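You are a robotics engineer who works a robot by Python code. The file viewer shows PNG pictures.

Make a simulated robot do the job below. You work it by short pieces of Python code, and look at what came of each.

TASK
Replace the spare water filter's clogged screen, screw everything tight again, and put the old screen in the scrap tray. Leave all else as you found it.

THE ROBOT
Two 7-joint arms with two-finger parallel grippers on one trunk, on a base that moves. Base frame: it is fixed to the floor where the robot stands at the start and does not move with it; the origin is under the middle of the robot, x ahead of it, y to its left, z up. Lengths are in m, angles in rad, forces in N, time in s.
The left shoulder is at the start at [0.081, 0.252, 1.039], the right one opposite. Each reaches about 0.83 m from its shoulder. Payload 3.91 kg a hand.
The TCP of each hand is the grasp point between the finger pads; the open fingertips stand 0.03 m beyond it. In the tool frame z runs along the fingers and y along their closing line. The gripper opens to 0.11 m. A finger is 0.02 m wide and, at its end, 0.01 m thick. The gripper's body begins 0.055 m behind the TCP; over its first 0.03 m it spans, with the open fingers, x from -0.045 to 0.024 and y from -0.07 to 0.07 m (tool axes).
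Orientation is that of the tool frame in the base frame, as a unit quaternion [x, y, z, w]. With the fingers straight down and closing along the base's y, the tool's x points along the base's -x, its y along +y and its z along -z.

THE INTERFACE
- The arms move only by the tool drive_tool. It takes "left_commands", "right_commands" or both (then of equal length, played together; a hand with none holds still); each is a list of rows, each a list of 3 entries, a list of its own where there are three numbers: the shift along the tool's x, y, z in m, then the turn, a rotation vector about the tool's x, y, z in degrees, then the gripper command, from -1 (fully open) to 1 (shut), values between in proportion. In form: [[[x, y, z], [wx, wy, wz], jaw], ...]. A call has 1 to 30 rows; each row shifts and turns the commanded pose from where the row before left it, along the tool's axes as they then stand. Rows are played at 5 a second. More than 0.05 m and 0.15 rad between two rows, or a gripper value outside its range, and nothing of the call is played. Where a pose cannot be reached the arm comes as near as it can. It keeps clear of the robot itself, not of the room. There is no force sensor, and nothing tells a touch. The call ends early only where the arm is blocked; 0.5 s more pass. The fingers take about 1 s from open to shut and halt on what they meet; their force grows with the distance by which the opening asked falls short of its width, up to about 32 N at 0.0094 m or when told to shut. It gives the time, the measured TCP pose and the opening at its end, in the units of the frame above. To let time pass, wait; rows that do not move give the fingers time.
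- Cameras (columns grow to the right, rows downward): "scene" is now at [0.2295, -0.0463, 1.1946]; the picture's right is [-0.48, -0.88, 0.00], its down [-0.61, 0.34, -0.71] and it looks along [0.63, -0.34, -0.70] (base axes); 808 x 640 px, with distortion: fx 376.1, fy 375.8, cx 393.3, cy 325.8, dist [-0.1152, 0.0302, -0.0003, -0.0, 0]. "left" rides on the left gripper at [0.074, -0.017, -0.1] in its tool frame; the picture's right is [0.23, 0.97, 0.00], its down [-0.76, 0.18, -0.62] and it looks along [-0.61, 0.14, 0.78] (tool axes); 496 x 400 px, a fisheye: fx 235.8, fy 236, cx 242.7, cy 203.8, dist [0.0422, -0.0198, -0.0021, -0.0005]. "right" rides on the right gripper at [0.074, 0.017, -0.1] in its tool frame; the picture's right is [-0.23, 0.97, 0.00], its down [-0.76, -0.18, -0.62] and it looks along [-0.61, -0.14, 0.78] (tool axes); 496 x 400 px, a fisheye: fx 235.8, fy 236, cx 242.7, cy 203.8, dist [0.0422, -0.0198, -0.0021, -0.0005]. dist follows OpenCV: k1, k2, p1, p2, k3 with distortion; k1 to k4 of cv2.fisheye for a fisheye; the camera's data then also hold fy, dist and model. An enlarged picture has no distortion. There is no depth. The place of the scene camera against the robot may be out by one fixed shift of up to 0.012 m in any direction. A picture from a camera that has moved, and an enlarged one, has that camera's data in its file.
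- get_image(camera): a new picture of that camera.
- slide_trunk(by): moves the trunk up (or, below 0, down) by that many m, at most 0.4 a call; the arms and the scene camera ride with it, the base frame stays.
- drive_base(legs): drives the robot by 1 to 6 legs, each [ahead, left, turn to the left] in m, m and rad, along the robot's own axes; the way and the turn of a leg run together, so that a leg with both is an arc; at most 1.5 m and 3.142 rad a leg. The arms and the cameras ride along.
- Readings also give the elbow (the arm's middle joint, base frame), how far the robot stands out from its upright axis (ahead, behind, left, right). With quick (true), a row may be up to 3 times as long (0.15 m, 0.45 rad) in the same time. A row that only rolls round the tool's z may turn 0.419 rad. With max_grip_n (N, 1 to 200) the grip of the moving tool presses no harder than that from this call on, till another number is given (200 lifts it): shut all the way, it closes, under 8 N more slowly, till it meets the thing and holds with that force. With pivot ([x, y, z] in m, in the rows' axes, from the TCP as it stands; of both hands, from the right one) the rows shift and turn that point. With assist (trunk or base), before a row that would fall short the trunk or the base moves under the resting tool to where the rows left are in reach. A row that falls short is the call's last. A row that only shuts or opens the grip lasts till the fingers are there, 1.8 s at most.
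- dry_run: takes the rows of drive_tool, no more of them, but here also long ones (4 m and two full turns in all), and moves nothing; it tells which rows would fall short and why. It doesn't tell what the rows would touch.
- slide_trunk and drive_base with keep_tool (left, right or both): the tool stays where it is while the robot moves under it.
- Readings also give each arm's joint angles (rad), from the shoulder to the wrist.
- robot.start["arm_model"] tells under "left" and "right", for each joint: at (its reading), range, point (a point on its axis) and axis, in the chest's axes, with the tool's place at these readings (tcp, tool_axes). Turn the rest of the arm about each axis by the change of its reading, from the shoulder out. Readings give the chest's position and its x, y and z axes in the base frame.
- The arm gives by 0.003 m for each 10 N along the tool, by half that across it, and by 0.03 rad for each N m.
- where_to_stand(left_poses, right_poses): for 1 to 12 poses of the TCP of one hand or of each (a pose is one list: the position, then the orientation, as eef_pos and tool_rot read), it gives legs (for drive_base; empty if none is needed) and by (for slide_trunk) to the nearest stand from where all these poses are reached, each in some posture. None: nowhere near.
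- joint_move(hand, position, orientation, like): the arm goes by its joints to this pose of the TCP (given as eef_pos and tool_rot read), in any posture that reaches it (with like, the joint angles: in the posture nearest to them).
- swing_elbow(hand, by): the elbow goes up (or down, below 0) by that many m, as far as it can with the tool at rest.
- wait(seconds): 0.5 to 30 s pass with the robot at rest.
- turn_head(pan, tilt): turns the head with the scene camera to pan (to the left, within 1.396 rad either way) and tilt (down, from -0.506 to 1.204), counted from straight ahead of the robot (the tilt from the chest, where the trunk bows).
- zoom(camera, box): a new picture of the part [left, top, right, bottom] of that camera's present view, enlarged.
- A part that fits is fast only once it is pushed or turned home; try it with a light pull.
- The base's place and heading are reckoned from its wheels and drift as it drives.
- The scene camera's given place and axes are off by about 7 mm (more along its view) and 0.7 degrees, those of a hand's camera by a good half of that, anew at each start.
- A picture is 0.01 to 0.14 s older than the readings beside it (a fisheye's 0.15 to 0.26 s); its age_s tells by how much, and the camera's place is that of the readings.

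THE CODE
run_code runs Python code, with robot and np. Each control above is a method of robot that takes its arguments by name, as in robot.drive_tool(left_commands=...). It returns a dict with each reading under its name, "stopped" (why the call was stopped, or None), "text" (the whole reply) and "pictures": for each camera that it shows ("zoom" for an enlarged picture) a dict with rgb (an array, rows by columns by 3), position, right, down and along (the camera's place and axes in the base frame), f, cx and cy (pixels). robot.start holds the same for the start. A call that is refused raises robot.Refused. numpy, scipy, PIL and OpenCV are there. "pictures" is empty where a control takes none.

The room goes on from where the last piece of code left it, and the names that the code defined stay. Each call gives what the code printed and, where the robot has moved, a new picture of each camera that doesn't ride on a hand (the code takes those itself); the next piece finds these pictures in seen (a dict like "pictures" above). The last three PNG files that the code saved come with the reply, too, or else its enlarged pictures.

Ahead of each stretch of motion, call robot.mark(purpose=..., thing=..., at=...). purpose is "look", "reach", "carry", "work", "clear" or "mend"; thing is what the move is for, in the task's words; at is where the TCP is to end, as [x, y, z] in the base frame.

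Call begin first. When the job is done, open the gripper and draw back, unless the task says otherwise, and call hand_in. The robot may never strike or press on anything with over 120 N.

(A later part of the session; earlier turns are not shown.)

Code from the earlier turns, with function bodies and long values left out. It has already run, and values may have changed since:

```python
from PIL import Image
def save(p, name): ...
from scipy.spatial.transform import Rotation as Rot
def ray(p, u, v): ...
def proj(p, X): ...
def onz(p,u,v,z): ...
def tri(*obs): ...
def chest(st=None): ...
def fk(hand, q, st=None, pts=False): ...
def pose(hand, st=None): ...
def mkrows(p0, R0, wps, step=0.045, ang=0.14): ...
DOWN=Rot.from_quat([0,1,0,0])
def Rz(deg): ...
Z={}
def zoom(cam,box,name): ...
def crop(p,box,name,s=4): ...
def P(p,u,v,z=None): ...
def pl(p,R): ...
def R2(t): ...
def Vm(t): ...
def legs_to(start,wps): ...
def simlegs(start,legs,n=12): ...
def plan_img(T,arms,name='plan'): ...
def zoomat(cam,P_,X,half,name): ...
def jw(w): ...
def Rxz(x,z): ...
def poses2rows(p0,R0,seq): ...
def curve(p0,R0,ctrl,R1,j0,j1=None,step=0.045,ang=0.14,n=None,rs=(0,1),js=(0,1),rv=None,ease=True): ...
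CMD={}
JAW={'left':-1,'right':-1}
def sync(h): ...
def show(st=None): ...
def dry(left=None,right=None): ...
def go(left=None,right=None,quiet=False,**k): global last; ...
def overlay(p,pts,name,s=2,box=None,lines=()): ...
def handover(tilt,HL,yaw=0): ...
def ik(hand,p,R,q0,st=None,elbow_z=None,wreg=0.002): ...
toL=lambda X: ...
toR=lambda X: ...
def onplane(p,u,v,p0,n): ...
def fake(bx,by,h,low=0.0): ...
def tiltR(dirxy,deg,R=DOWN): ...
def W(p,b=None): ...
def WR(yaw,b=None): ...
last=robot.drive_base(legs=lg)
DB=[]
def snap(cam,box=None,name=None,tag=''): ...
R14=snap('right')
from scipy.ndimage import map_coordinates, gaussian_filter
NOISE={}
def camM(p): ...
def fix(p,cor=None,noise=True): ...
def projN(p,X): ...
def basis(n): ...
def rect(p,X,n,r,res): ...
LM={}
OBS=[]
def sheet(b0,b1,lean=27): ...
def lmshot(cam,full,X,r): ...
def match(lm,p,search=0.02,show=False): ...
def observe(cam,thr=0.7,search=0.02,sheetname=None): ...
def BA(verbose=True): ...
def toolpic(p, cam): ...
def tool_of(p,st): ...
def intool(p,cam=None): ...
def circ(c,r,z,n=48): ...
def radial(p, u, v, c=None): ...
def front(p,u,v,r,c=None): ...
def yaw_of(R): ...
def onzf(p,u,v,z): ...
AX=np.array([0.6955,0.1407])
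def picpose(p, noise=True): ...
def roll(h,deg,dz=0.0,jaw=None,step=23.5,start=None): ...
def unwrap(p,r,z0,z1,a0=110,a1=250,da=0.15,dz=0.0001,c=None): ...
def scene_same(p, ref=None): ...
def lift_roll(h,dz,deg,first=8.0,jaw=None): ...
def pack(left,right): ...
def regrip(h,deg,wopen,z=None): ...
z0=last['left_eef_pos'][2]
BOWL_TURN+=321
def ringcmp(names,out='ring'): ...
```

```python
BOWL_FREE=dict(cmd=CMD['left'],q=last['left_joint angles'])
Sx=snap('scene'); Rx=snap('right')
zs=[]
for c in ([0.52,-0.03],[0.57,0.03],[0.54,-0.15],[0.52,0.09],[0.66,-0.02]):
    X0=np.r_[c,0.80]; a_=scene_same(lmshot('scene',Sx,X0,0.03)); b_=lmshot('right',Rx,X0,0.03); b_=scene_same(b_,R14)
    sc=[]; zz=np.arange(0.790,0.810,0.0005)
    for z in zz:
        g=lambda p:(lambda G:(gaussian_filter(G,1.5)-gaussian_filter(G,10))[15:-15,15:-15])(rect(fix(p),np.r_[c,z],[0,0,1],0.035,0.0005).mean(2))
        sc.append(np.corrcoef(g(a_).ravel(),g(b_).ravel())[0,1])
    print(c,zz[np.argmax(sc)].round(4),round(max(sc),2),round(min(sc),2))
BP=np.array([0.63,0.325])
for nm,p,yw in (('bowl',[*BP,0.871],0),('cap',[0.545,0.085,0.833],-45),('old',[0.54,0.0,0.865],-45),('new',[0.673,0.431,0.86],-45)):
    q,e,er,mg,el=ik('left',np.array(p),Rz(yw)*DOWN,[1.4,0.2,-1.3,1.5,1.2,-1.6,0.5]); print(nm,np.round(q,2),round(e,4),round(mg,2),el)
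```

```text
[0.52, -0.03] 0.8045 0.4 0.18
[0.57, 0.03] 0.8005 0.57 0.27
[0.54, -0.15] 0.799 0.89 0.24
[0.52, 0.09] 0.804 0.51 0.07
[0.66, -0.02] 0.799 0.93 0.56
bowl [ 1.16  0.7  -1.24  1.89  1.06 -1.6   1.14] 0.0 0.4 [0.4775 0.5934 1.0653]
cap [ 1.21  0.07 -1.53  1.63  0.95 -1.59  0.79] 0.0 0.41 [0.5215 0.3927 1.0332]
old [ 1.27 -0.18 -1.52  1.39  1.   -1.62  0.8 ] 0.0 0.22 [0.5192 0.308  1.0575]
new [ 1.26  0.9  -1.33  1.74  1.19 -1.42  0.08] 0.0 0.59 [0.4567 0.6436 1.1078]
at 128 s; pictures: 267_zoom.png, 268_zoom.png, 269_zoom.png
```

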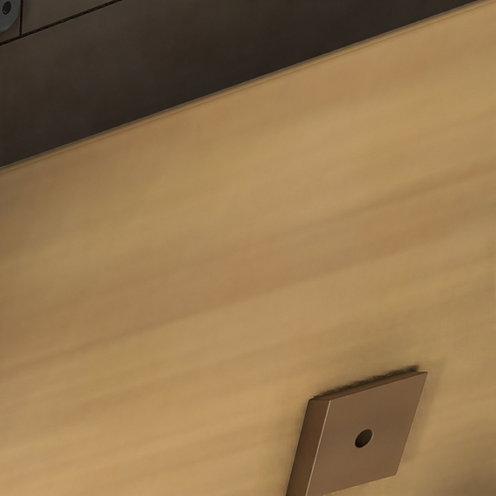

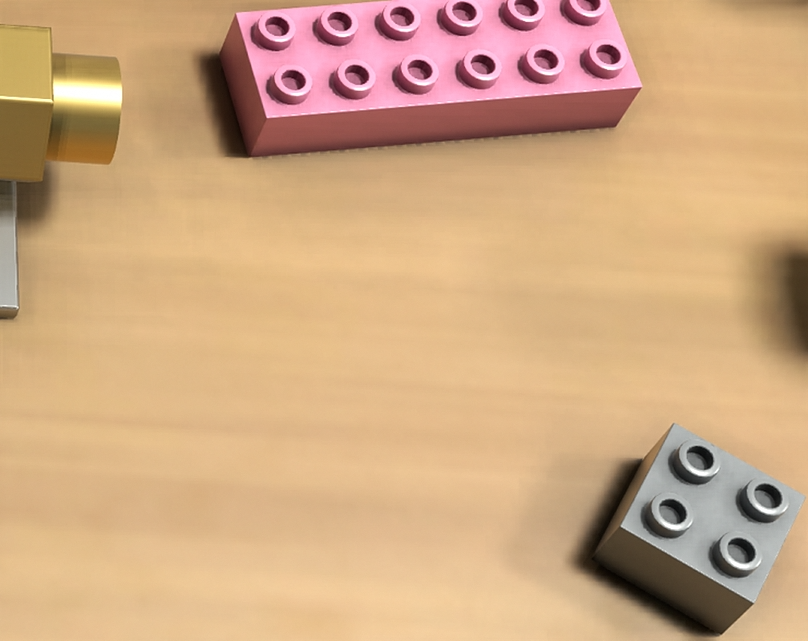

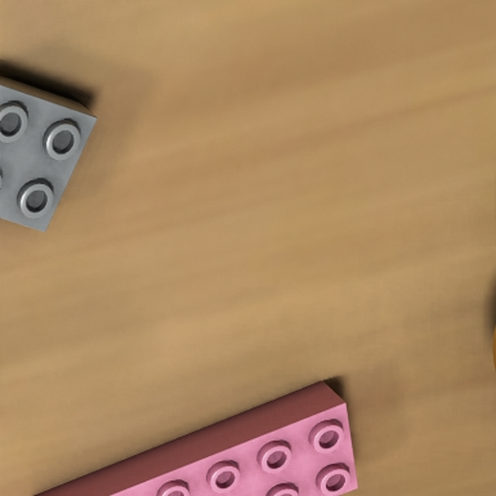

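```python
def spline(p0,R0,pts,R1,j0,j1=None,r=0.04,**k):
    """polyline with rounded corners"""
    P_=[np.array(p0,float)]+[np.array(p,float) for p in pts]; B=[P_[0]]
    for i in range(1,len(P_)-1):
        a,b_,c=P_[i-1],P_[i],P_[i+1]; ri=r[i-1] if np.ndim(r) else r
        la,lc=np.linalg.norm(b_-a),np.linalg.norm(c-b_)
        ra=min(ri,la*(0.999 if i==1 else 0.5)); rc=min(ri,lc*(0.999 if i==len(P_)-2 else 0.5))
        A_=b_+(a-b_)/la*ra; C_=b_+(c-b_)/lc*rc
        for t in np.linspace(0,1,15): B.append((1-t)**2*A_+2*t*(1-t)*b_+t*t*C_)
    B.append(P_[-1]); B=np.array(B); s=np.r_[0,np.cumsum(np.linalg.norm(np.diff(B,axis=0),axis=1))]
    t=np.linspace(0,s[-1],400); B=np.stack([np.interp(t,s,B[:,i]) for i in range(3)],1)
    return timepath(B,R0,R1,j0,j1,**k)
def timepath(B,R0,R1,j0,j1=None,step=0.045,ang=0.14,rs=(0,1),js=(0,1),rv=None,slow0=0.0,slow1=0.0,vslow=0.015,n=None):
    s=np.r_[0,np.cumsum(np.linalg.norm(np.diff(B,axis=0),axis=1))]; L=s[-1]; u=s/L
    rv=(R0.inv()*R1).as_rotvec() if rv is None else np.array(rv,float); A=np.linalg.norm(rv)
    fr=np.clip((u-rs[0])/(rs[1]-rs[0]),0,1); sm=0.5*(s[1:]+s[:-1])
    v=np.minimum(step,np.minimum(vslow+0.6*np.clip(sm-slow0,0,None),vslow+0.6*np.clip(L-slow1-sm,0,None)))
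    cost=np.r_[0,np.cumsum(np.maximum(np.diff(s)/v,np.diff(fr)*A/ang))]
    N=max(int(np.ceil(cost[-1]-1e-6)),n or 1); j1=j0 if j1 is None else j1; seq=[]
    for c in np.linspace(0,cost[-1],N+1)[1:]:
        uu=np.interp(c,cost,u)
        seq.append((np.array([np.interp(c,cost,B[:,i]) for i in range(3)]),R0*Rot.from_rotvec(rv*np.clip((uu-rs[0])/(rs[1]-rs[0]),0,1)),j0+(j1-j0)*np.clip((uu-js[0])/(js[1]-js[0]),0,1)))
    return seq
def RY(y): return Rz(y)*DOWN
p0,R0_=CMD['left']; print(yaw_of(R0_))
sl=spline(p0,R0_,[np.r_[AX,1.06],np.r_[BP,1.04],np.r_[BP,0.869]],RY(0),1.0,r=[0.035,0.08],rs=(0.2,0.85),slow0=0.02,slow1=0.01)
for s_ in sl: print(s_[0],round(np.linalg.norm(s_[0][:2]-AX),3))
if 'every' in dry(left=sl):
    robot.mark(purpose='carry', thing='filter bowl', at=[*BP,0.869])
    go(left=sl)
    observe('left')
    snap('scene',[300,290,420,385],'B23'); snap('scene',[385,262,475,352],'F23')
```

```text
90.72898504653573
[0.6955 0.1407 0.9551] 0.0
[0.6955 0.1407 0.9717] 0.0
[0.6955 0.1407 1.0004] 0.0
[0.695  0.1421 1.0375] 0.001
[0.6897 0.1571 1.0552] 0.017
[0.6814 0.1804 1.0557] 0.042
[0.6731 0.2038 1.0532] 0.067
[0.6648 0.2272 1.0506] 0.092
[0.6565 0.2506 1.0481] 0.117
[0.6483 0.2736 1.0431] 0.141
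[0.6407 0.2948 1.0325] 0.164
[0.6348 0.3114 1.0151] 0.181
[0.6314 0.3211 0.9925] 0.191
[0.6301 0.3247 0.9679] 0.195
[0.63   0.325  0.9429] 0.196
[0.63  0.325 0.908] 0.196
[0.63   0.325  0.8841] 0.196
[0.63  0.325 0.869] 0.196
rows 18 every row is in reach
left: [0.6303 0.3249 0.8704] w=0.0568 q=[1.36, 0.733, -1.484, 1.894, 1.155, -1.461, 1.213] err(mm)=[ 0.3 -0.1  1.4] rot(deg)=[ 0.11 -0.23  0.11]
right: [ 0.5448 -0.1871  1.1502] w=0.0288 q=[1.7, 1.208, -1.021, 2.182, 1.784, -1.943, 0.997] err(mm)=[ 0.6 -1.2  0.1] rot(deg)=[ 0.   -0.    0.11]
t 131.9 chest [0.218, 0.1589, 1.2318] stopped None [("left joints allow a turn about the tool's z of", [4.363, -2.269])]
left ['grn:0.78', 'hole:0.96', 'pram4:0.75']
at 132 s; pictures: scene, B23.png, F23.png
```

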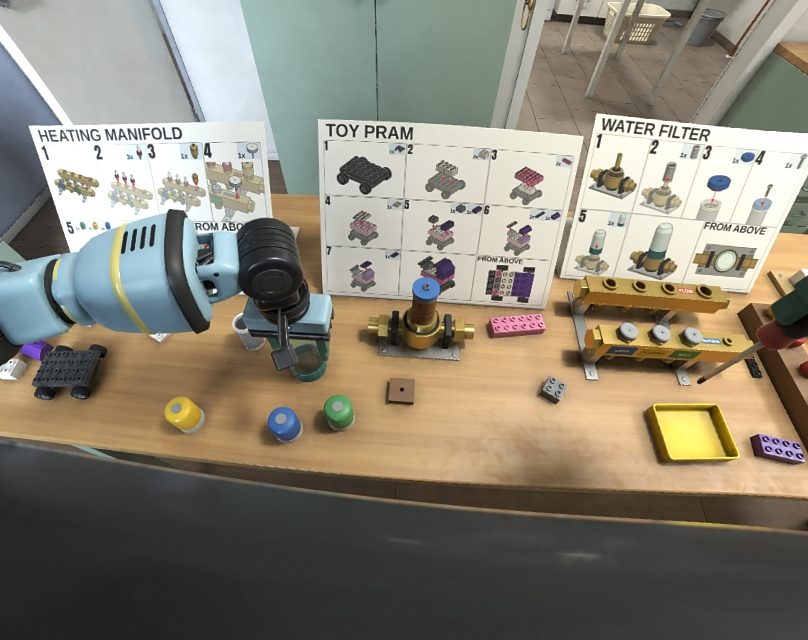

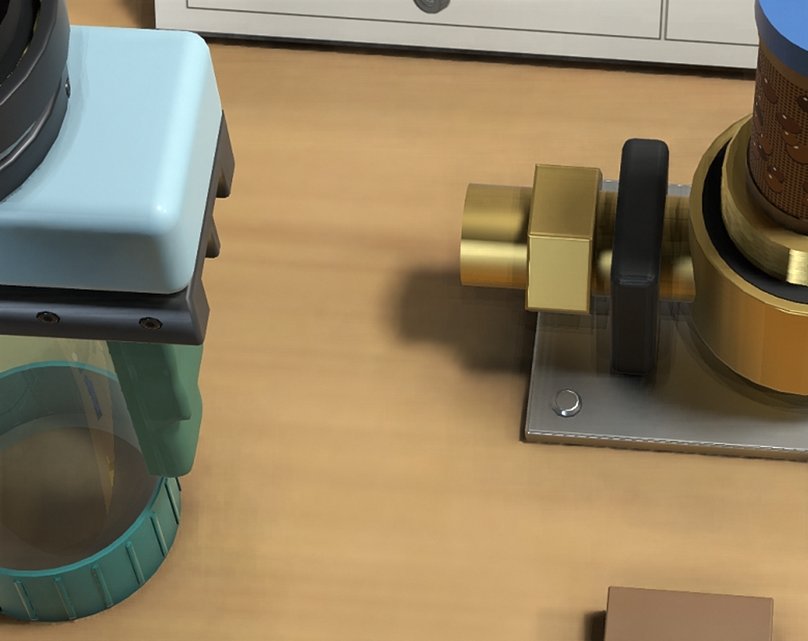

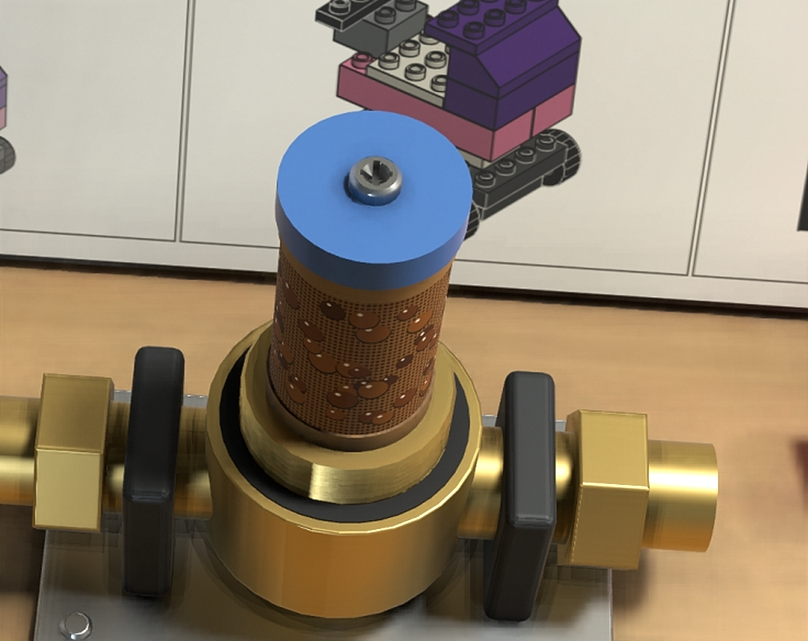

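```python
BA()
snap('scene',[676,355,736,403],'tipS'); 
u,v=237,105
snap('right',[u-18,v-14,u+18,v+22],'tipR')
snap('scene',[412,275,440,297],'crossS')
```

```text
scene mm [-8.8 -2.3 12. ] deg [ 0.29  0.27 -0.52] sd [1.7 2.9 1.3] [0.27 0.18 0.15]
left mm [-1.7 -2.  -8.7] deg [0.1  0.28 0.16] sd [0.5 0.7 0.9] [0.11 0.1  0.12]
right mm [1.4 4.8 4.4] deg [-0.14  0.34  0.25] sd [0.8 0.7 1.3] [0.17 0.16 0.13]
n 47 rms mm 0.52 worst [('hole', 'left', np.float64(2.6)), ('pram4', 'left', np.float64(1.6)), ('pram3', 'left', np.float64(1.1)), ('pram6', 'left', np.float64(0.8))]
hole [0.5922 0.1689 0.8135] [0.4 0.5 1.1]
new [0.6735 0.4312 0.8609] [0.6 0.5 1.5]
grn [0.5407 0.2568 0.8534] [0.4 0.5 1.1]
mb1 [ 0.6415 -0.1569  0.8047] [0.9 0.8 1.4]
at 132 s; pictures: tipS.png, tipR.png, crossS.png
```

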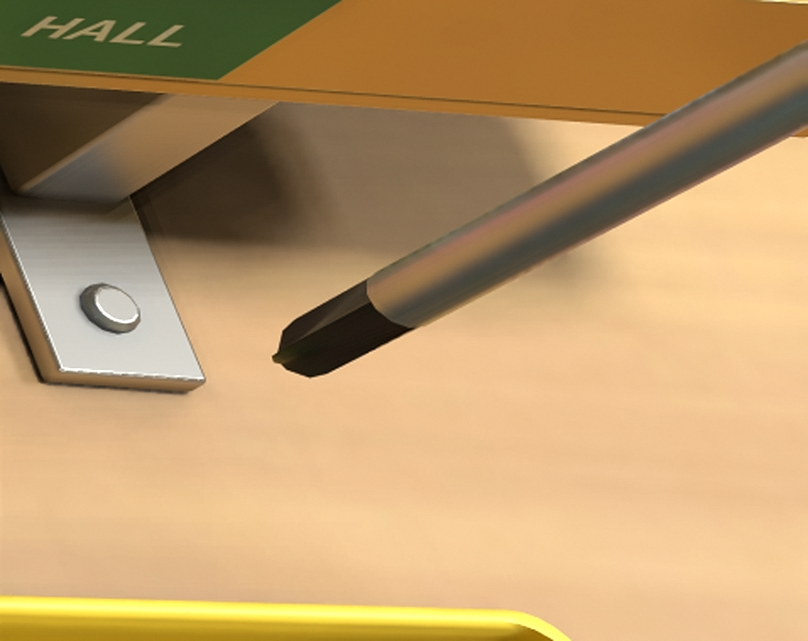

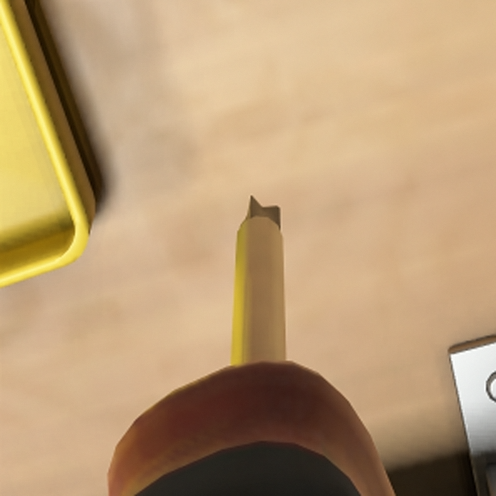

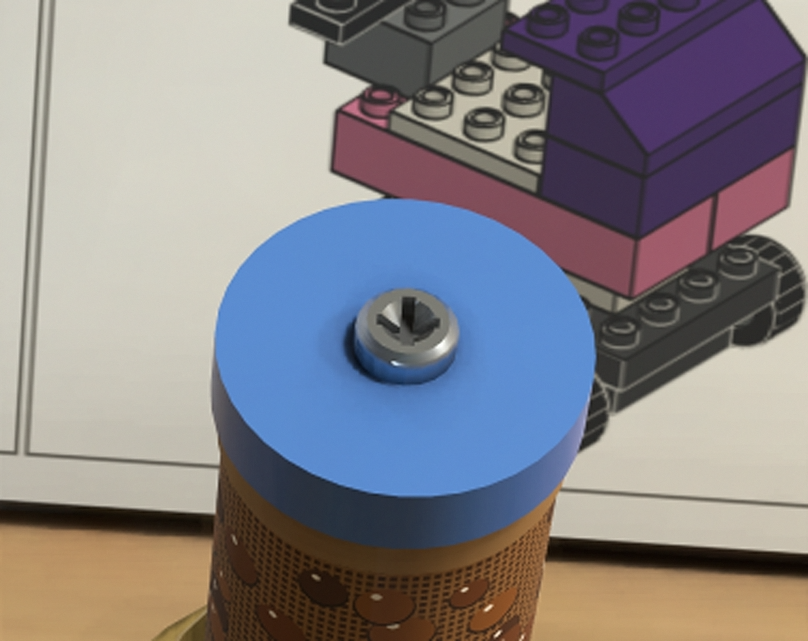

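```python
def resid():
    for o in OBS:
        if o['p']['cam']=='scene' or sum(x['lm']==o['lm'] for x in OBS)<2: continue
        oo,d=ray(fix(o['p']),*o['uv']); v=LM[o['lm']]['X']-oo; e=(v-d*(v@d))*1000
        if np.linalg.norm(e)>0.4: print(o['p']['cam'],o['p']['t'],o['lm'],round(o['sc'],2),np.round(e,1))
    for k,v in NOISE.items(): print(k,np.round(v[:3]*1000,1),np.round(np.degrees(v[3:]),2))
resid()
for t in (94.9,131.9,88.0): print(t,{tuple(np.round(p['position'],4)) for p in DB if p['cam']=='left' and abs(p['t']-t)<0.01},[p['age_s'] for p in DB if p['cam']=='left' and abs(p['t']-t)<0.01][:3])
Image.fromarray(np.clip(np.hstack([rect(fix(scene_same(Z['crossS'])),np.r_[AX,0.9457],[0,0,1],0.008,0.00004),rect(fix(Z['L15z']),np.r_[AX,0.9457],[0,0,1],0.008,0.00004)]),0,255).astype(np.uint8)).save('cross.png'); print(basis([0,0,1]))
```

```text
left 90.3 pram3 0.92 [-0.3  0.3  0.1]
left 94.9 hole 0.96 [-0.8  2.   1.4]
left 94.9 pram3 0.73 [ 0.9 -0.7 -0.2]
left 94.9 pram4 0.98 [-0.5 -1.1 -1.1]
left 94.9 pram6 0.82 [ 0.6 -0.5 -0.3]
left 131.9 pram4 0.75 [0.3 0.3 0.4]
('left', 84.3) [ 0.1 -0.   0.1] [0.03 0.07 0.02]
('right', 84.3) [ 0.1 -0.1  0.1] [0.01 0.04 0.03]
('scene', 84.3) [-0. -0.  0.] [ 0.01  0.01 -0.02]
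('left', 88.0) [-0.2  0.2 -0.2] [ 0.03  0.03 -0.18]
('left', 90.3) [0.2 0.4 0.3] [-0.08  0.1  -0.07]
('left', 94.9) [-0.3 -0.8 -0.2] [ 0.09 -0.17  0.35]
('left', 131.9) [ 0.3  0.1 -0.3] [-0.03  0.01 -0.1 ]
94.9 {(np.float64(0.7155), np.float64(0.0672), np.float64(1.0302))} [0.191, 0.191, 0.191]
131.9 {(np.float64(0.5558), np.float64(0.308), np.float64(0.9703))} [0.196, 0.196, 0.196]
88.0 {(np.float64(0.7571), np.float64(0.0924), np.float64(1.1192))} [0.181, 0.181, 0.181]
(array([0., 1., 0.]), array([-1.,  0.,  0.]))
at 132 s; pictures: cross.png
```

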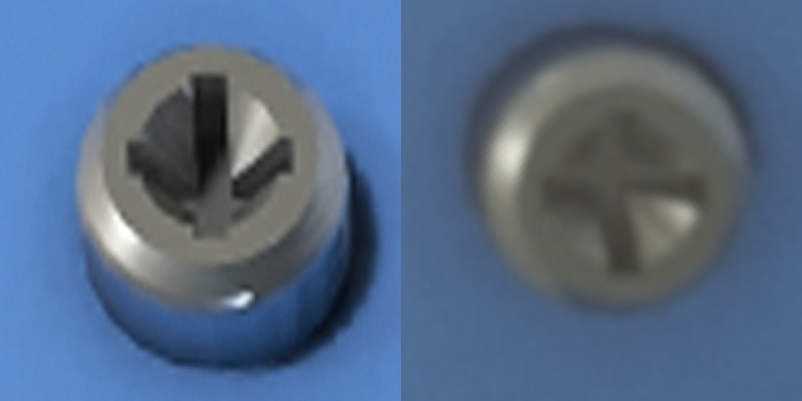

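```python
import time
OBS[:]=[o for o in OBS if not(o['p']['cam']=='left' and abs(o['p']['t']-94.9)<0.01)]; NOISE.pop(('left',94.9),None)
BA()
def from_rect(p,X0,r,res,i,j):
    e1,e2=basis([0,0,1]); n=int(r/res); return projN(p,X0+(i-n)*res*e1+(j-n)*res*e2)
X,e=tri((fix(Z['F14b']),407,321),(fix(Z['L15z']),234.5,305.5)); print('screw top',X,e)
X2,e=tri((fix(scene_same(Z['crossS'])),408,322),(fix(Z['L15z']),234.5,305.5)); print('screw top',X2,e)
tS=fix(scene_same(Z['tipS'])); tR=fix(scene_same(Z['tipR'],R14))
pt,Rt=picpose(R14)
Xb,e=tri((tS,391,303),(tR,260,238)); print('start of black',Rt.inv().apply(Xb-pt),e)
# tip: on the scene ray, in the plane that the right camera sees the shaft in
o1,d1=ray(tR,260,238); o2,d2=ray(tR,258.5,360); nn=np.cross(d1,d2); nn/=np.linalg.norm(nn)
for nm,uv in (('tip',(274,359)),('black',(391,303)),('shaft',(790,85))): print(nm,Rt.inv().apply(onplane(tS,*uv,o1,nn)-pt))
overlay(tS,[pt+Rt.apply([0,0,z]) for z in (0.166,0.15,0.12)],'ov',1); overlay(tR,[pt+Rt.apply([0,0,z]) for z in (0.166,0.15,0.12,0.08)],'ov2',2)
```

```text
scene mm [-9.  -2.8 12.1] deg [ 0.2   0.31 -0.44] sd [1.7 2.9 1.3] [0.27 0.18 0.15]
left mm [-1.3 -1.6 -8.1] deg [0.26 0.29 0.11] sd [0.5 0.7 0.9] [0.11 0.11 0.12]
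right mm [1.6 5.  4.3] deg [-0.05  0.23  0.29] sd [0.8 0.8 1.3] [0.17 0.16 0.14]
n 43 rms mm 0.12 worst [('hole', 'right', np.float64(0.2)), ('pram6', 'left', np.float64(0.2)), ('grn', 'left', np.float64(0.2)), ('hole', 'left', np.float64(0.2))]
hole [0.5922 0.1689 0.8128] [0.4 0.5 1.1]
new [0.6739 0.4311 0.8601] [0.7 0.5 1.5]
grn [0.5409 0.2568 0.8524] [0.4 0.5 1.2]
mb1 [ 0.6409 -0.1574  0.804 ] [1.  0.8 1.4]
screw top [0.6962 0.1409 0.9468] [0.0002 0.0002]
screw top [0.696  0.141  0.9465] [0.0001 0.0001]
start of black [-0.0001 -0.0018  0.1564] [0.0001 0.0001]
tip [-0.0009 -0.0021  0.1721]
black [ 0.0001 -0.0017  0.1562]
shaft [ 0.0004 -0.0014  0.1087]
at 132 s; pictures: ov.png, ov2.png
```

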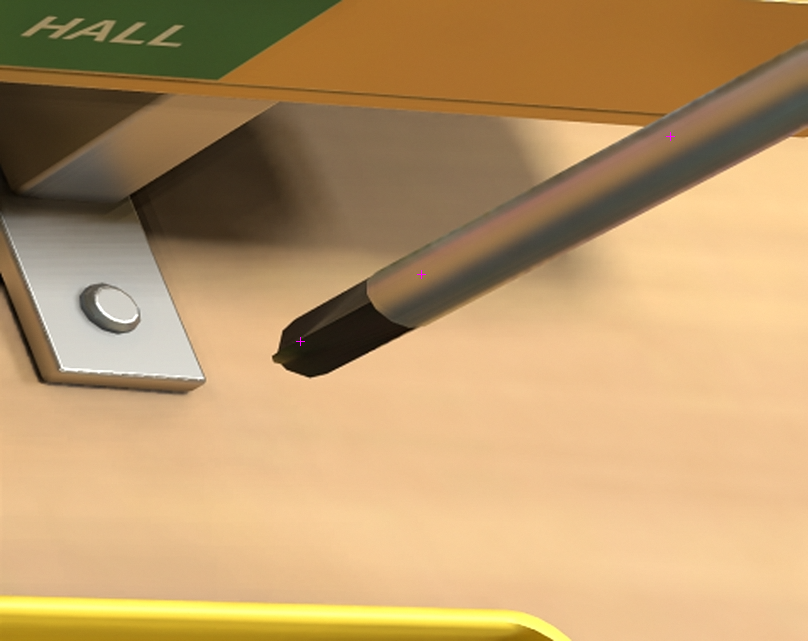

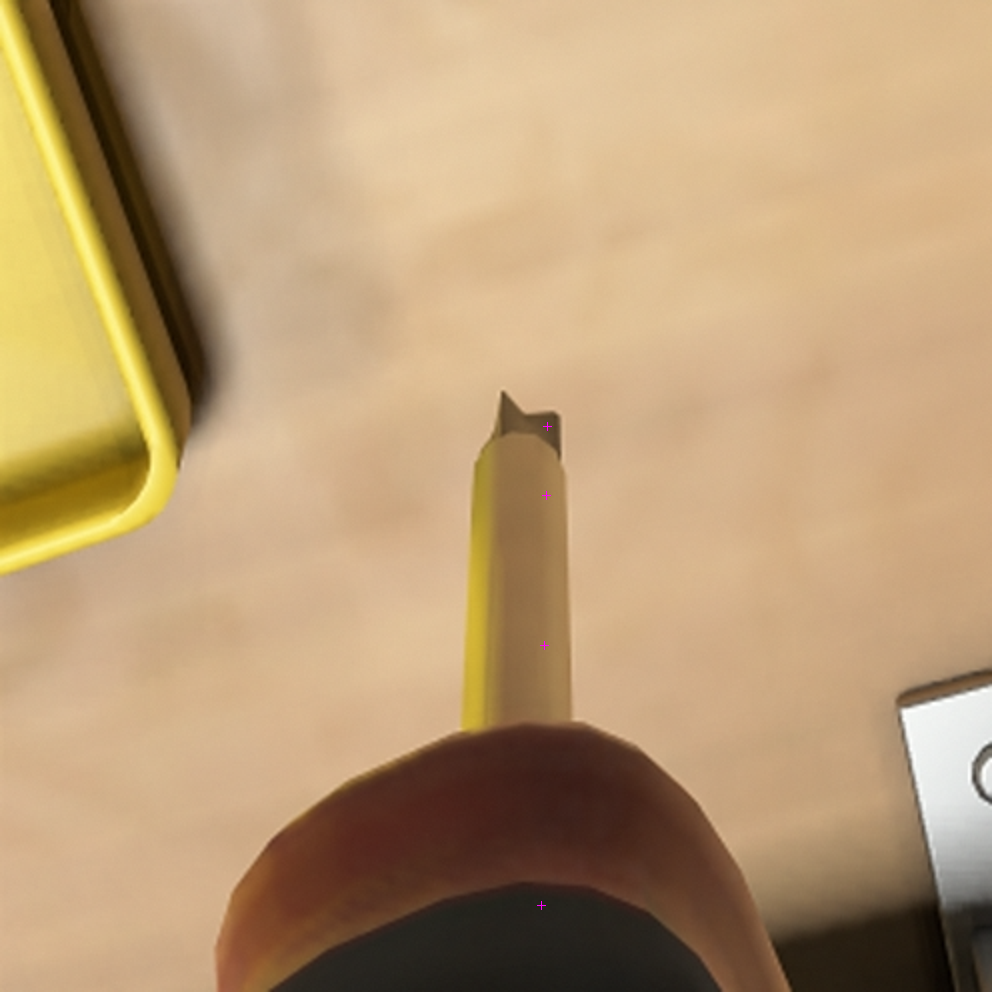

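```python
AX=np.array([0.6961,0.1409]); ZH=0.9467
TIP=np.array([-0.0005,-0.0018,0.171])
BOWL_PARK=CMD['left']
CMD['right']=(np.array([0.545,-0.1865,1.1497]),CMD['right'][1])
print(ik('right',np.r_[AX,1.12],RY(-91.4),[1.7,0.2,-1.2,1.4,1.4,-1.8,2.5]))
RS=RY(-91.4)
def tcp_for(tip,R): return np.array(tip)-R.apply(TIP)
tr=tcp_for(np.r_[AX,ZH+0.012],RS)
p0,R0_=CMD['left']
sl=[(p0,R0_,jw(0.08))]+spline(p0,R0_,[p0+[0,0,0.085],[0.61,0.38,0.985]],RY(-15),jw(0.08),rs=(0.5,1))
sr=[(*CMD['right'],1.0)]*2+curve(*CMD['right'],[[0.62,-0.05,1.17],tr+[0,-0.02,0.035],tr],RS,1.0,rs=(0,0.95))
if 'every' in dry(left=sl,right=sr):
    robot.mark(purpose='reach', thing='screw on the filter cap', at=tr.tolist())
    go(left=sl,right=sr); time.sleep(0.5)
    R24=observe('right'); L24=observe('left'); BA()
    snap('scene',[396,252,456,300],'S24')
    snap('right',[219,87,255,123],'R24')
    u,v=proj(fix(L24),np.r_[AX,0.95]); snap('left',[u-20,v-20,u+20,v+20],'L24')
```

```text
(array([ 1.7635,  0.1144, -1.2043,  1.3828,  1.4252, -1.9069,  2.7822]), np.float64(3.974797047737978e-08), 3.060191240536231e-07, np.float64(0.10027080512035291), array([ 0.5593, -0.1183,  1.2128]))
rows 15 every row is in reach
left: [0.6102 0.3805 0.9862] w=0.0801 q=[1.524, 0.949, -1.365, 2.122, 1.389, -1.623, 0.929] err(mm)=[0.2 0.5 1.2] rot(deg)=[ 0.1  -0.13 -0.06]
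right: [0.6984 0.1399 1.1311] w=0.0288 q=[2.007, 0.154, -1.531, 1.363, 1.723, -1.672, 2.773] err(mm)=[ 0.5 -1.5  1.4] rot(deg)=[ 0.  -0.   0.1]
t 135.6 chest [0.2182, 0.1591, 1.2312] stopped None [("left joints allow a turn about the tool's z of", [3.84, -2.094]), ("right joints allow a turn about the tool's z of", [0.175, -5.76])]
right ['blu:0.82', 'grn:0.84', 'hole:0.91', 'pram1:0.98', 'pram2:0.72', 'pram4:0.98', 'pram5:0.96', 'pram7:0.90']
left ['yel:0.83', 'blu:0.78', 'grn:0.83', 'hole:0.97', 'new:0.93', 'pram2:0.93', 'pram5:0.93', 'man1:0.99']
scene mm [-8.6 -3.2 11.8] deg [ 0.19  0.29 -0.41] sd [1.2 2.  1.1] [0.2  0.14 0.13]
left mm [-1.2 -1.6 -8.3] deg [0.26 0.3  0.11] sd [0.4 0.6 0.8] [0.1  0.09 0.1 ]
right mm [1.6 5.  4.1] deg [-0.09  0.19  0.31] sd [0.6 0.7 0.9] [0.13 0.11 0.11]
n 64 rms mm 0.13 worst [('pram2', 'left', np.float64(0.3)), ('hole', 'right', np.float64(0.3)), ('hole', 'left', np.float64(0.2)), ('new', 'left', np.float64(0.2))]
hole [0.5924 0.1688 0.8131] [0.4 0.4 1. ]
new [0.6741 0.431  0.8607] [0.6 0.5 1.2]
grn [0.541  0.2567 0.8528] [0.4 0.4 1. ]
mb1 [ 0.6409 -0.1575  0.8042] [0.8 0.7 1.2]
at 136 s; pictures: scene, S24.png, R24.png, L24.png
```

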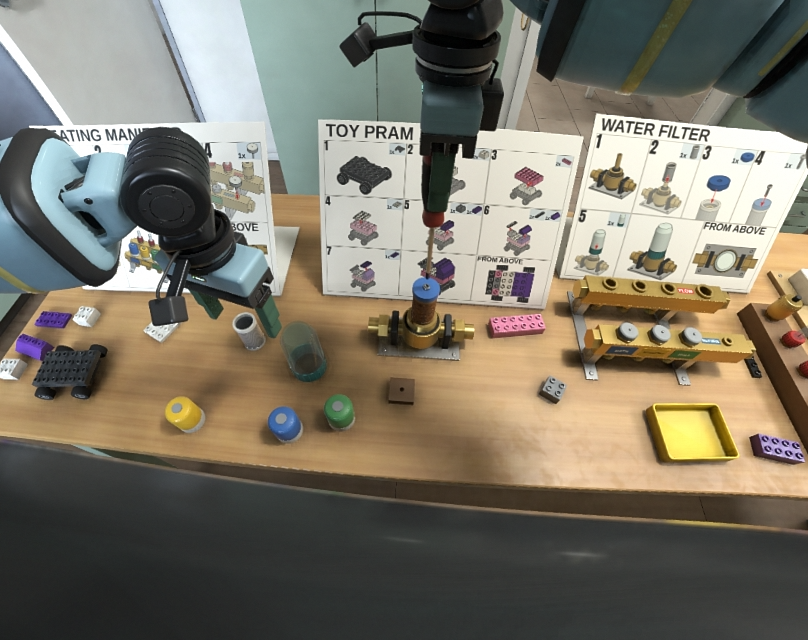

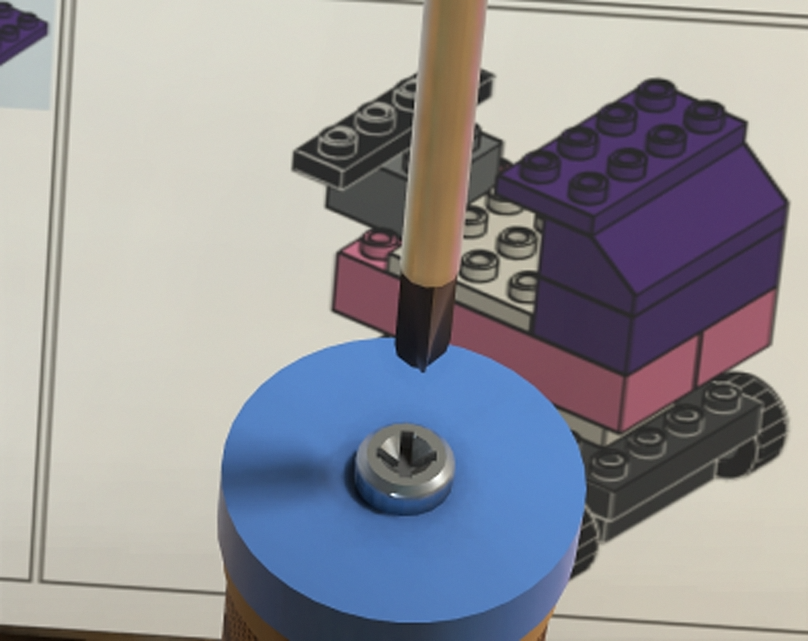

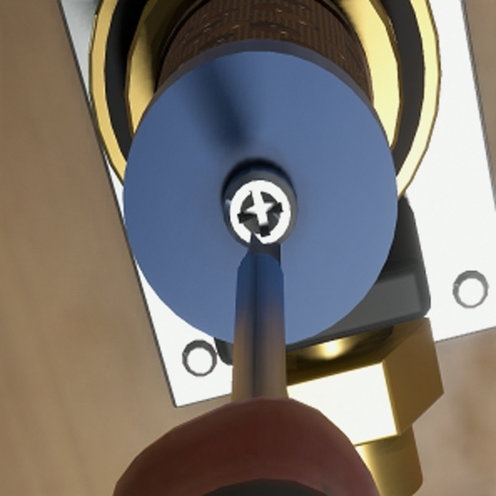

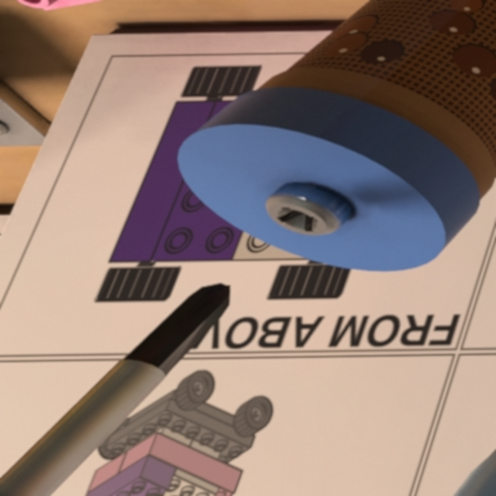

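```python
s_,r_,l_=fix(scene_same(Z['S24'])),fix(Z['R24']),fix(Z['L24'])
H,e=tri((s_,407,455),(r_,260,213),(l_,299,216)); print('head',H,e)
T,e=tri((s_,422,369),(l_,226,285)); print('tip',T,e,'rel mm',(T-H)*1000, 'in right pic',proj(r_,T))
B_,e=tri((s_,429,272),(l_,146,368)); print('black',B_,e,(B_-H)*1000,proj(r_,B_))
pt,Rt=picpose(R24); print('tip in tool',Rt.inv().apply(T-pt),Rt.inv().apply(B_-pt), pt, pt-CMD['right'][0])
```

```text
head [0.6967 0.1405 0.9461] [0.0001 0.0001 0.0001]
tip [0.6968 0.1401 0.9606] [0. 0.] rel mm [ 0.1619 -0.3866 14.4882] in right pic [261.2815 242.6616]
black [0.697  0.1407 0.9761] [0.0001 0.0001] [ 0.3587  0.2355 30.0309] [260.4477 270.1347]
tip in tool [ 0.     -0.0018  0.1706] [ 0.0006 -0.0017  0.1551] [0.6987 0.1403 1.1312] [ 0.0008 -0.0011  0.0015]
at 136 s; pictures: none, as the robot has not moved
```

```python
TIP=np.array([0.0,-0.0018,0.1706])
robot.mark(purpose='work', thing='screw on the filter cap', at=(CMD['right'][0]+[0,0,-0.02]).tolist())
p0,R0_=CMD['right']; d0=np.array([-0.0002,0.0003,0])
go(right=[(p0+d0+[0,0,-0.009],R0_,1.0),(p0+d0+[0,0,-0.015],R0_,1.0),(p0+d0+[0,0,-0.0195],R0_,1.0)]); time.sleep(0.4)
def trio(n,z=0.947,right=True):
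    a=snap('scene',[396,256,456,304],'S'+n)
    full=snap('left'); u,v=proj(fix(full),np.r_[AX,z]); b=snap('left',[u-20,v-20,u+20,v+20],'L'+n)
    if right: snap('right',[219,87,255,123],'R'+n)
trio('25')
```

```text
left: [0.608  0.3805 0.9875] w=0.0801 q=[1.524, 0.949, -1.365, 2.122, 1.389, -1.623, 0.929] err(mm)=[-2.   0.5  2.5] rot(deg)=[ 0.08 -0.24 -0.06]
right: [0.6968 0.1408 1.1131] w=0.0288 q=[1.979, 0.157, -1.541, 1.379, 1.698, -1.651, 2.78] err(mm)=[-0.9 -0.9  2.9] rot(deg)=[-0.16  0.    0.1 ]
t 136.5 chest [0.2171, 0.1584, 1.2332] stopped None [("right joints allow a turn about the tool's z of", [0.175, -5.76])]
at 137 s; pictures: scene, S25.png, L25.png, R25.png
```

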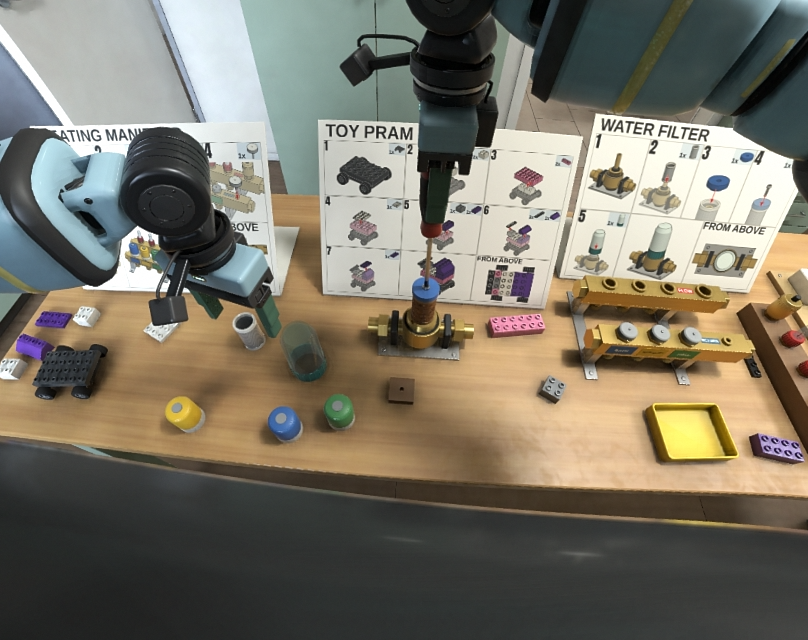

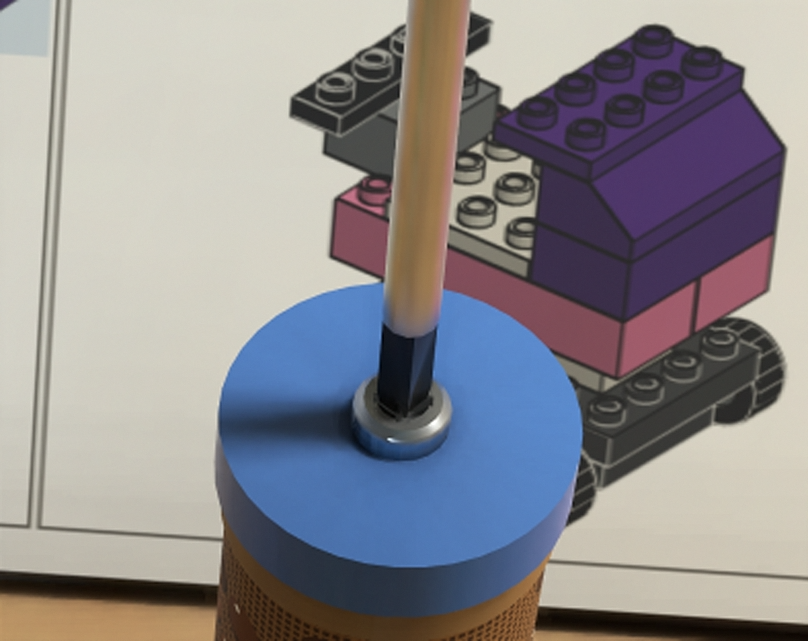

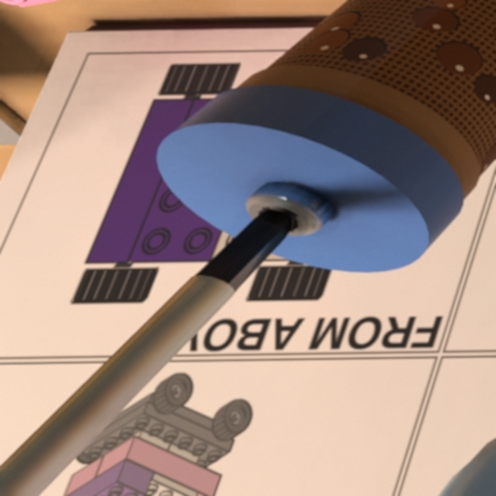

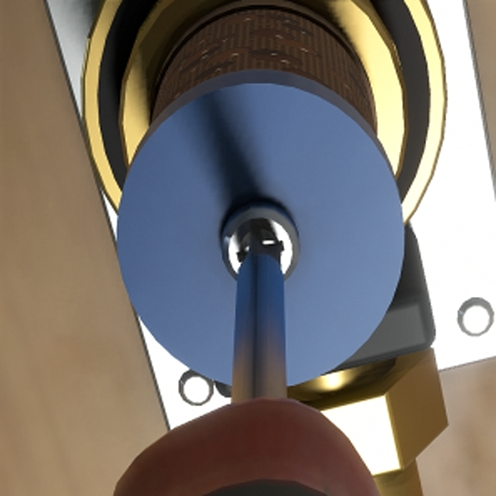

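```python
def rows_roll(deg,dz=0.0,jaw=1.0,step=23.5):
    if dz!=0: step=min(step,8.5)
    n=max(1,int(np.ceil(abs(deg)/step-1e-9)))
    return [[[0.0,0.0,round(-dz/n,7)+0.0],[0.0,0.0,round(-deg/n,6)+0.0],jaw] for _ in range(n)]
def gop(h,rows,pivot,quiet=False,**k):
    global last
    last=robot.drive_tool(**{h+'_commands':rows},pivot=[float(x) for x in pivot],**k)
    p,R=CMD[h]; c=p+R.apply(pivot)
    for sh,rv,j in rows: c=c+R.apply(sh); R=R*Rot.from_rotvec(np.radians(rv))
    CMD[h]=(c-R.apply(pivot),R); JAW[h]=rows[-1][2]
    if not quiet: show()
gop('right',rows_roll(0,-0.0025)+rows_roll(45,0,step=7.5),TIP); time.sleep(0.4)
trio('26')
```

```text
left: [0.6079 0.3802 0.9874] w=0.0801 q=[1.522, 0.949, -1.367, 2.121, 1.389, -1.621, 0.929] err(mm)=[-2.1  0.2  2.4] rot(deg)=[ 0.1  -0.13 -0.06]
right: [0.6956 0.143  1.1134] w=0.0288 q=[1.957, 0.15, -1.511, 1.379, 1.67, -1.676, 2.007] err(mm)=[-1.6  0.1  5.7] rot(deg)=[-0.35 -0.23 -0.37]
t 138.3 chest [0.2168, 0.1582, 1.2335] stopped None [("right joints allow a turn about the tool's z of", [1.047, -4.887])]
at 138 s; pictures: scene, S26.png, L26.png, R26.png
```

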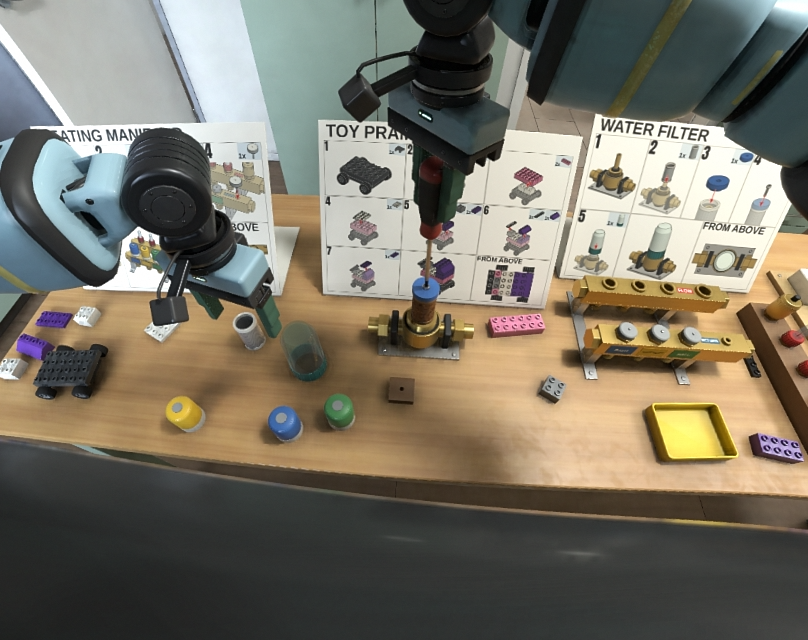

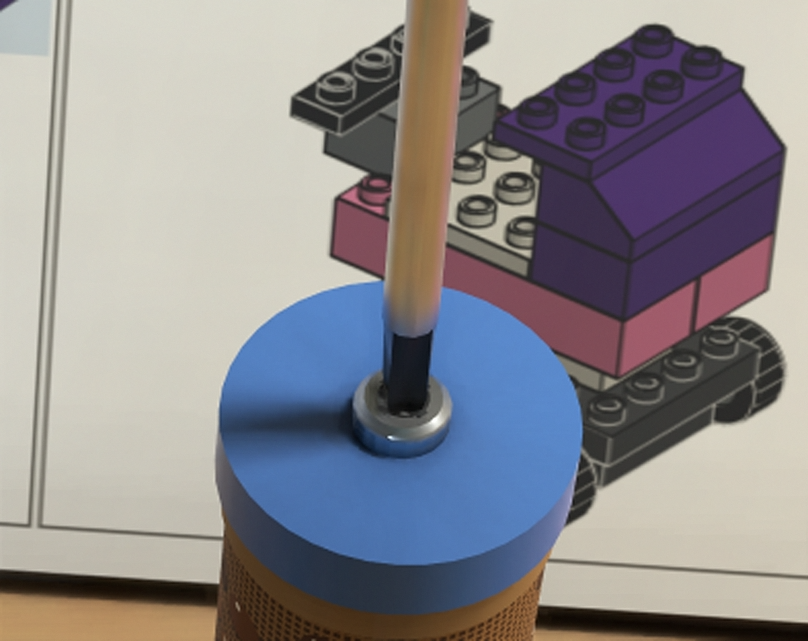

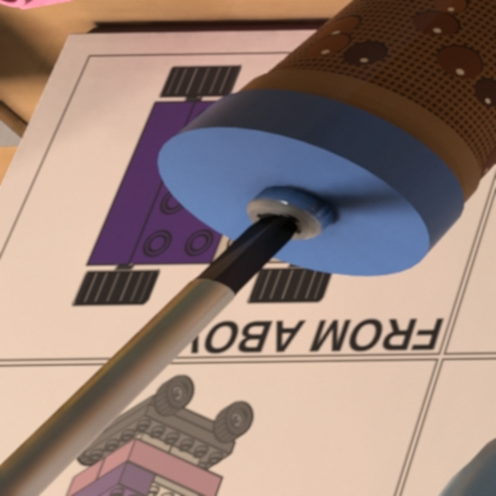

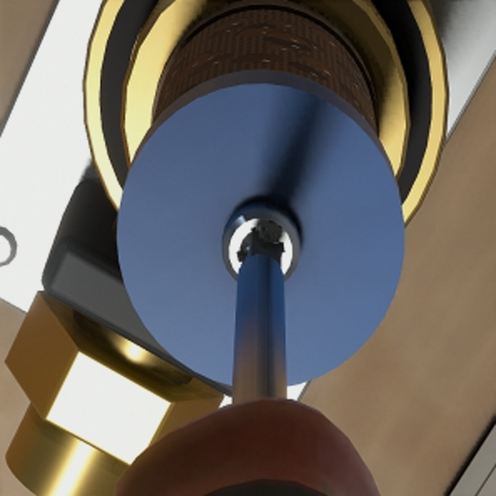

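```python
try:
    gop('right',rows_roll(8,0.002)+rows_roll(217),TIP)
except robot.Refused as e: print('refused',e)
time.sleep(0.4); trio('27')
```

```text
left: [0.6083 0.3805 0.9876] w=0.0801 q=[1.529, 0.951, -1.361, 2.126, 1.393, -1.627, 0.93] err(mm)=[-1.7  0.5  2.6] rot(deg)=[ 0.1  -0.13 -0.06]
right: [0.6958 0.1402 1.1132] w=0.0288 q=[1.909, 0.157, -1.429, 1.393, 1.611, -1.737, -1.916] err(mm)=[-0.1  0.3  3.5] rot(deg)=[-0.35 -0.11  0.02]
t 140.9 chest [0.2197, 0.159, 1.2311] stopped None [("right joints allow a turn about the tool's z of", [4.887, -1.047])]
at 141 s; pictures: scene, S27.png, L27.png, R27.png
```

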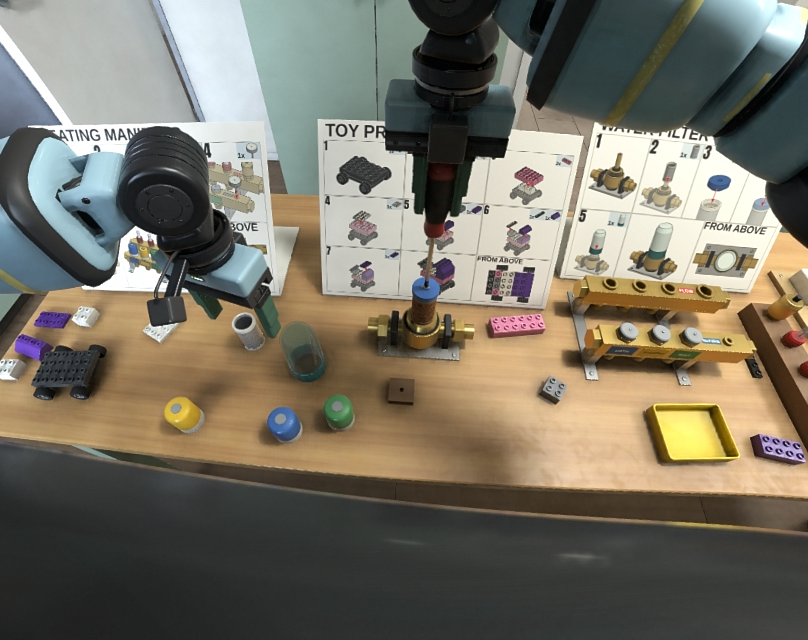

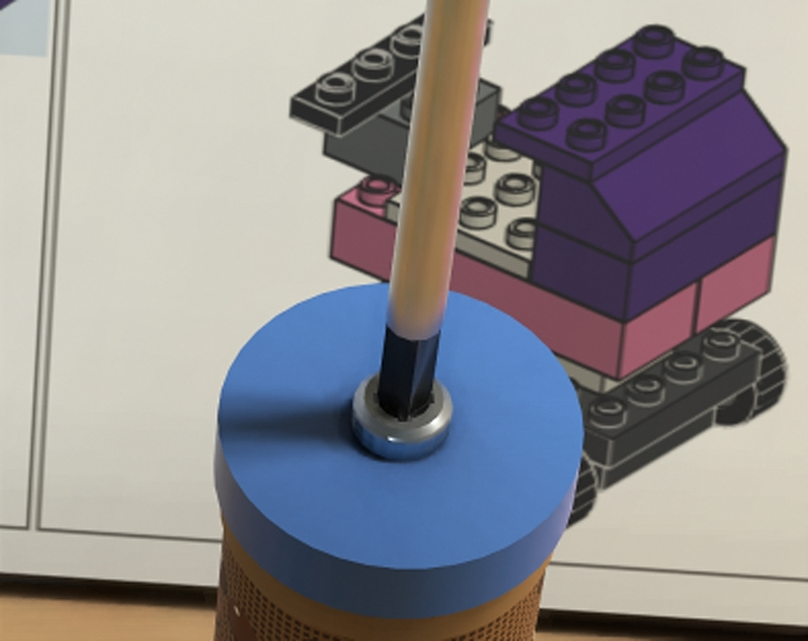

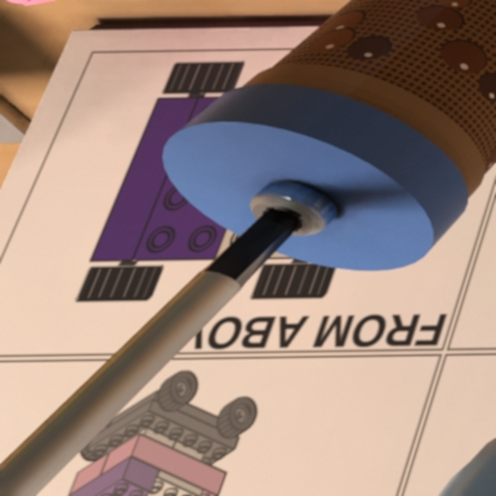

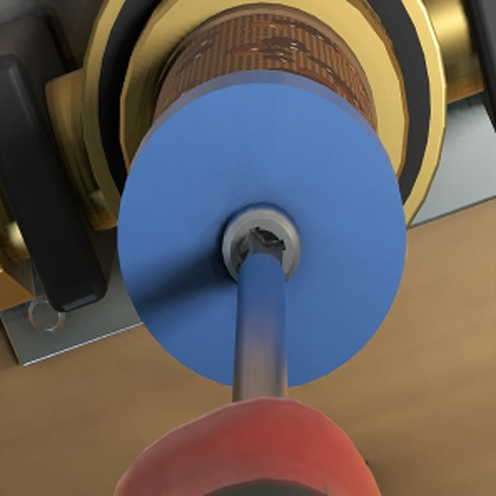

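```python
def strip(names,box,s=4,out='cmp'):
    ims=[Image.fromarray(Z[n]['rgb']).crop(box) for n in names]
    Image.fromarray(np.hstack([np.array(i.resize((i.width*s,i.height*s),Image.BICUBIC)) for i in ims])).save(out+'.png')
def prof(n,col,r0,r1):
    g=Z[n]['rgb'][r0:r1,col-4:col+5].astype(float).mean(1); d=np.linalg.norm(np.gradient(gaussian_filter(g,(1,0)),axis=0),axis=1)
    pk=[i for i in range(1,len(d)-1) if d[i]>d[i-1] and d[i]>=d[i+1] and d[i]>4]
    return [round(r0+i+0.5*(d[i-1]-d[i+1])/(d[i-1]-2*d[i]+d[i+1]),1) for i in pk]
for n in ('S25','S26','S27'): print(n,prof(n,402,415,640), prof(n,360,270,300))
strip(['S25','S26','S27'],(340,320,470,480),3)
strip(['L25','L26','L27'],(220,150,360,290),3,'cmp2')
```

```text
S25 [np.float64(417.3), np.float64(421.0), np.float64(439.3), np.float64(442.6), np.float64(452.4), np.float64(456.5), np.float64(460.5), np.float64(566.8), np.float64(616.5)] [np.float64(271.6), np.float64(284.4)]
S26 [np.float64(417.5), np.float64(436.9), np.float64(440.3), np.float64(449.4), np.float64(453.7), np.float64(458.4), np.float64(564.6), np.float64(614.0)] [np.float64(270.9), np.float64(282.5)]
S27 [np.float64(421.2), np.float64(438.2), np.float64(442.1), np.float64(454.1), np.float64(456.8), np.float64(462.7), np.float64(568.5), np.float64(618.1)] [np.float64(272.0), np.float64(284.6)]
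at 141 s; pictures: cmp.png, cmp2.png
```

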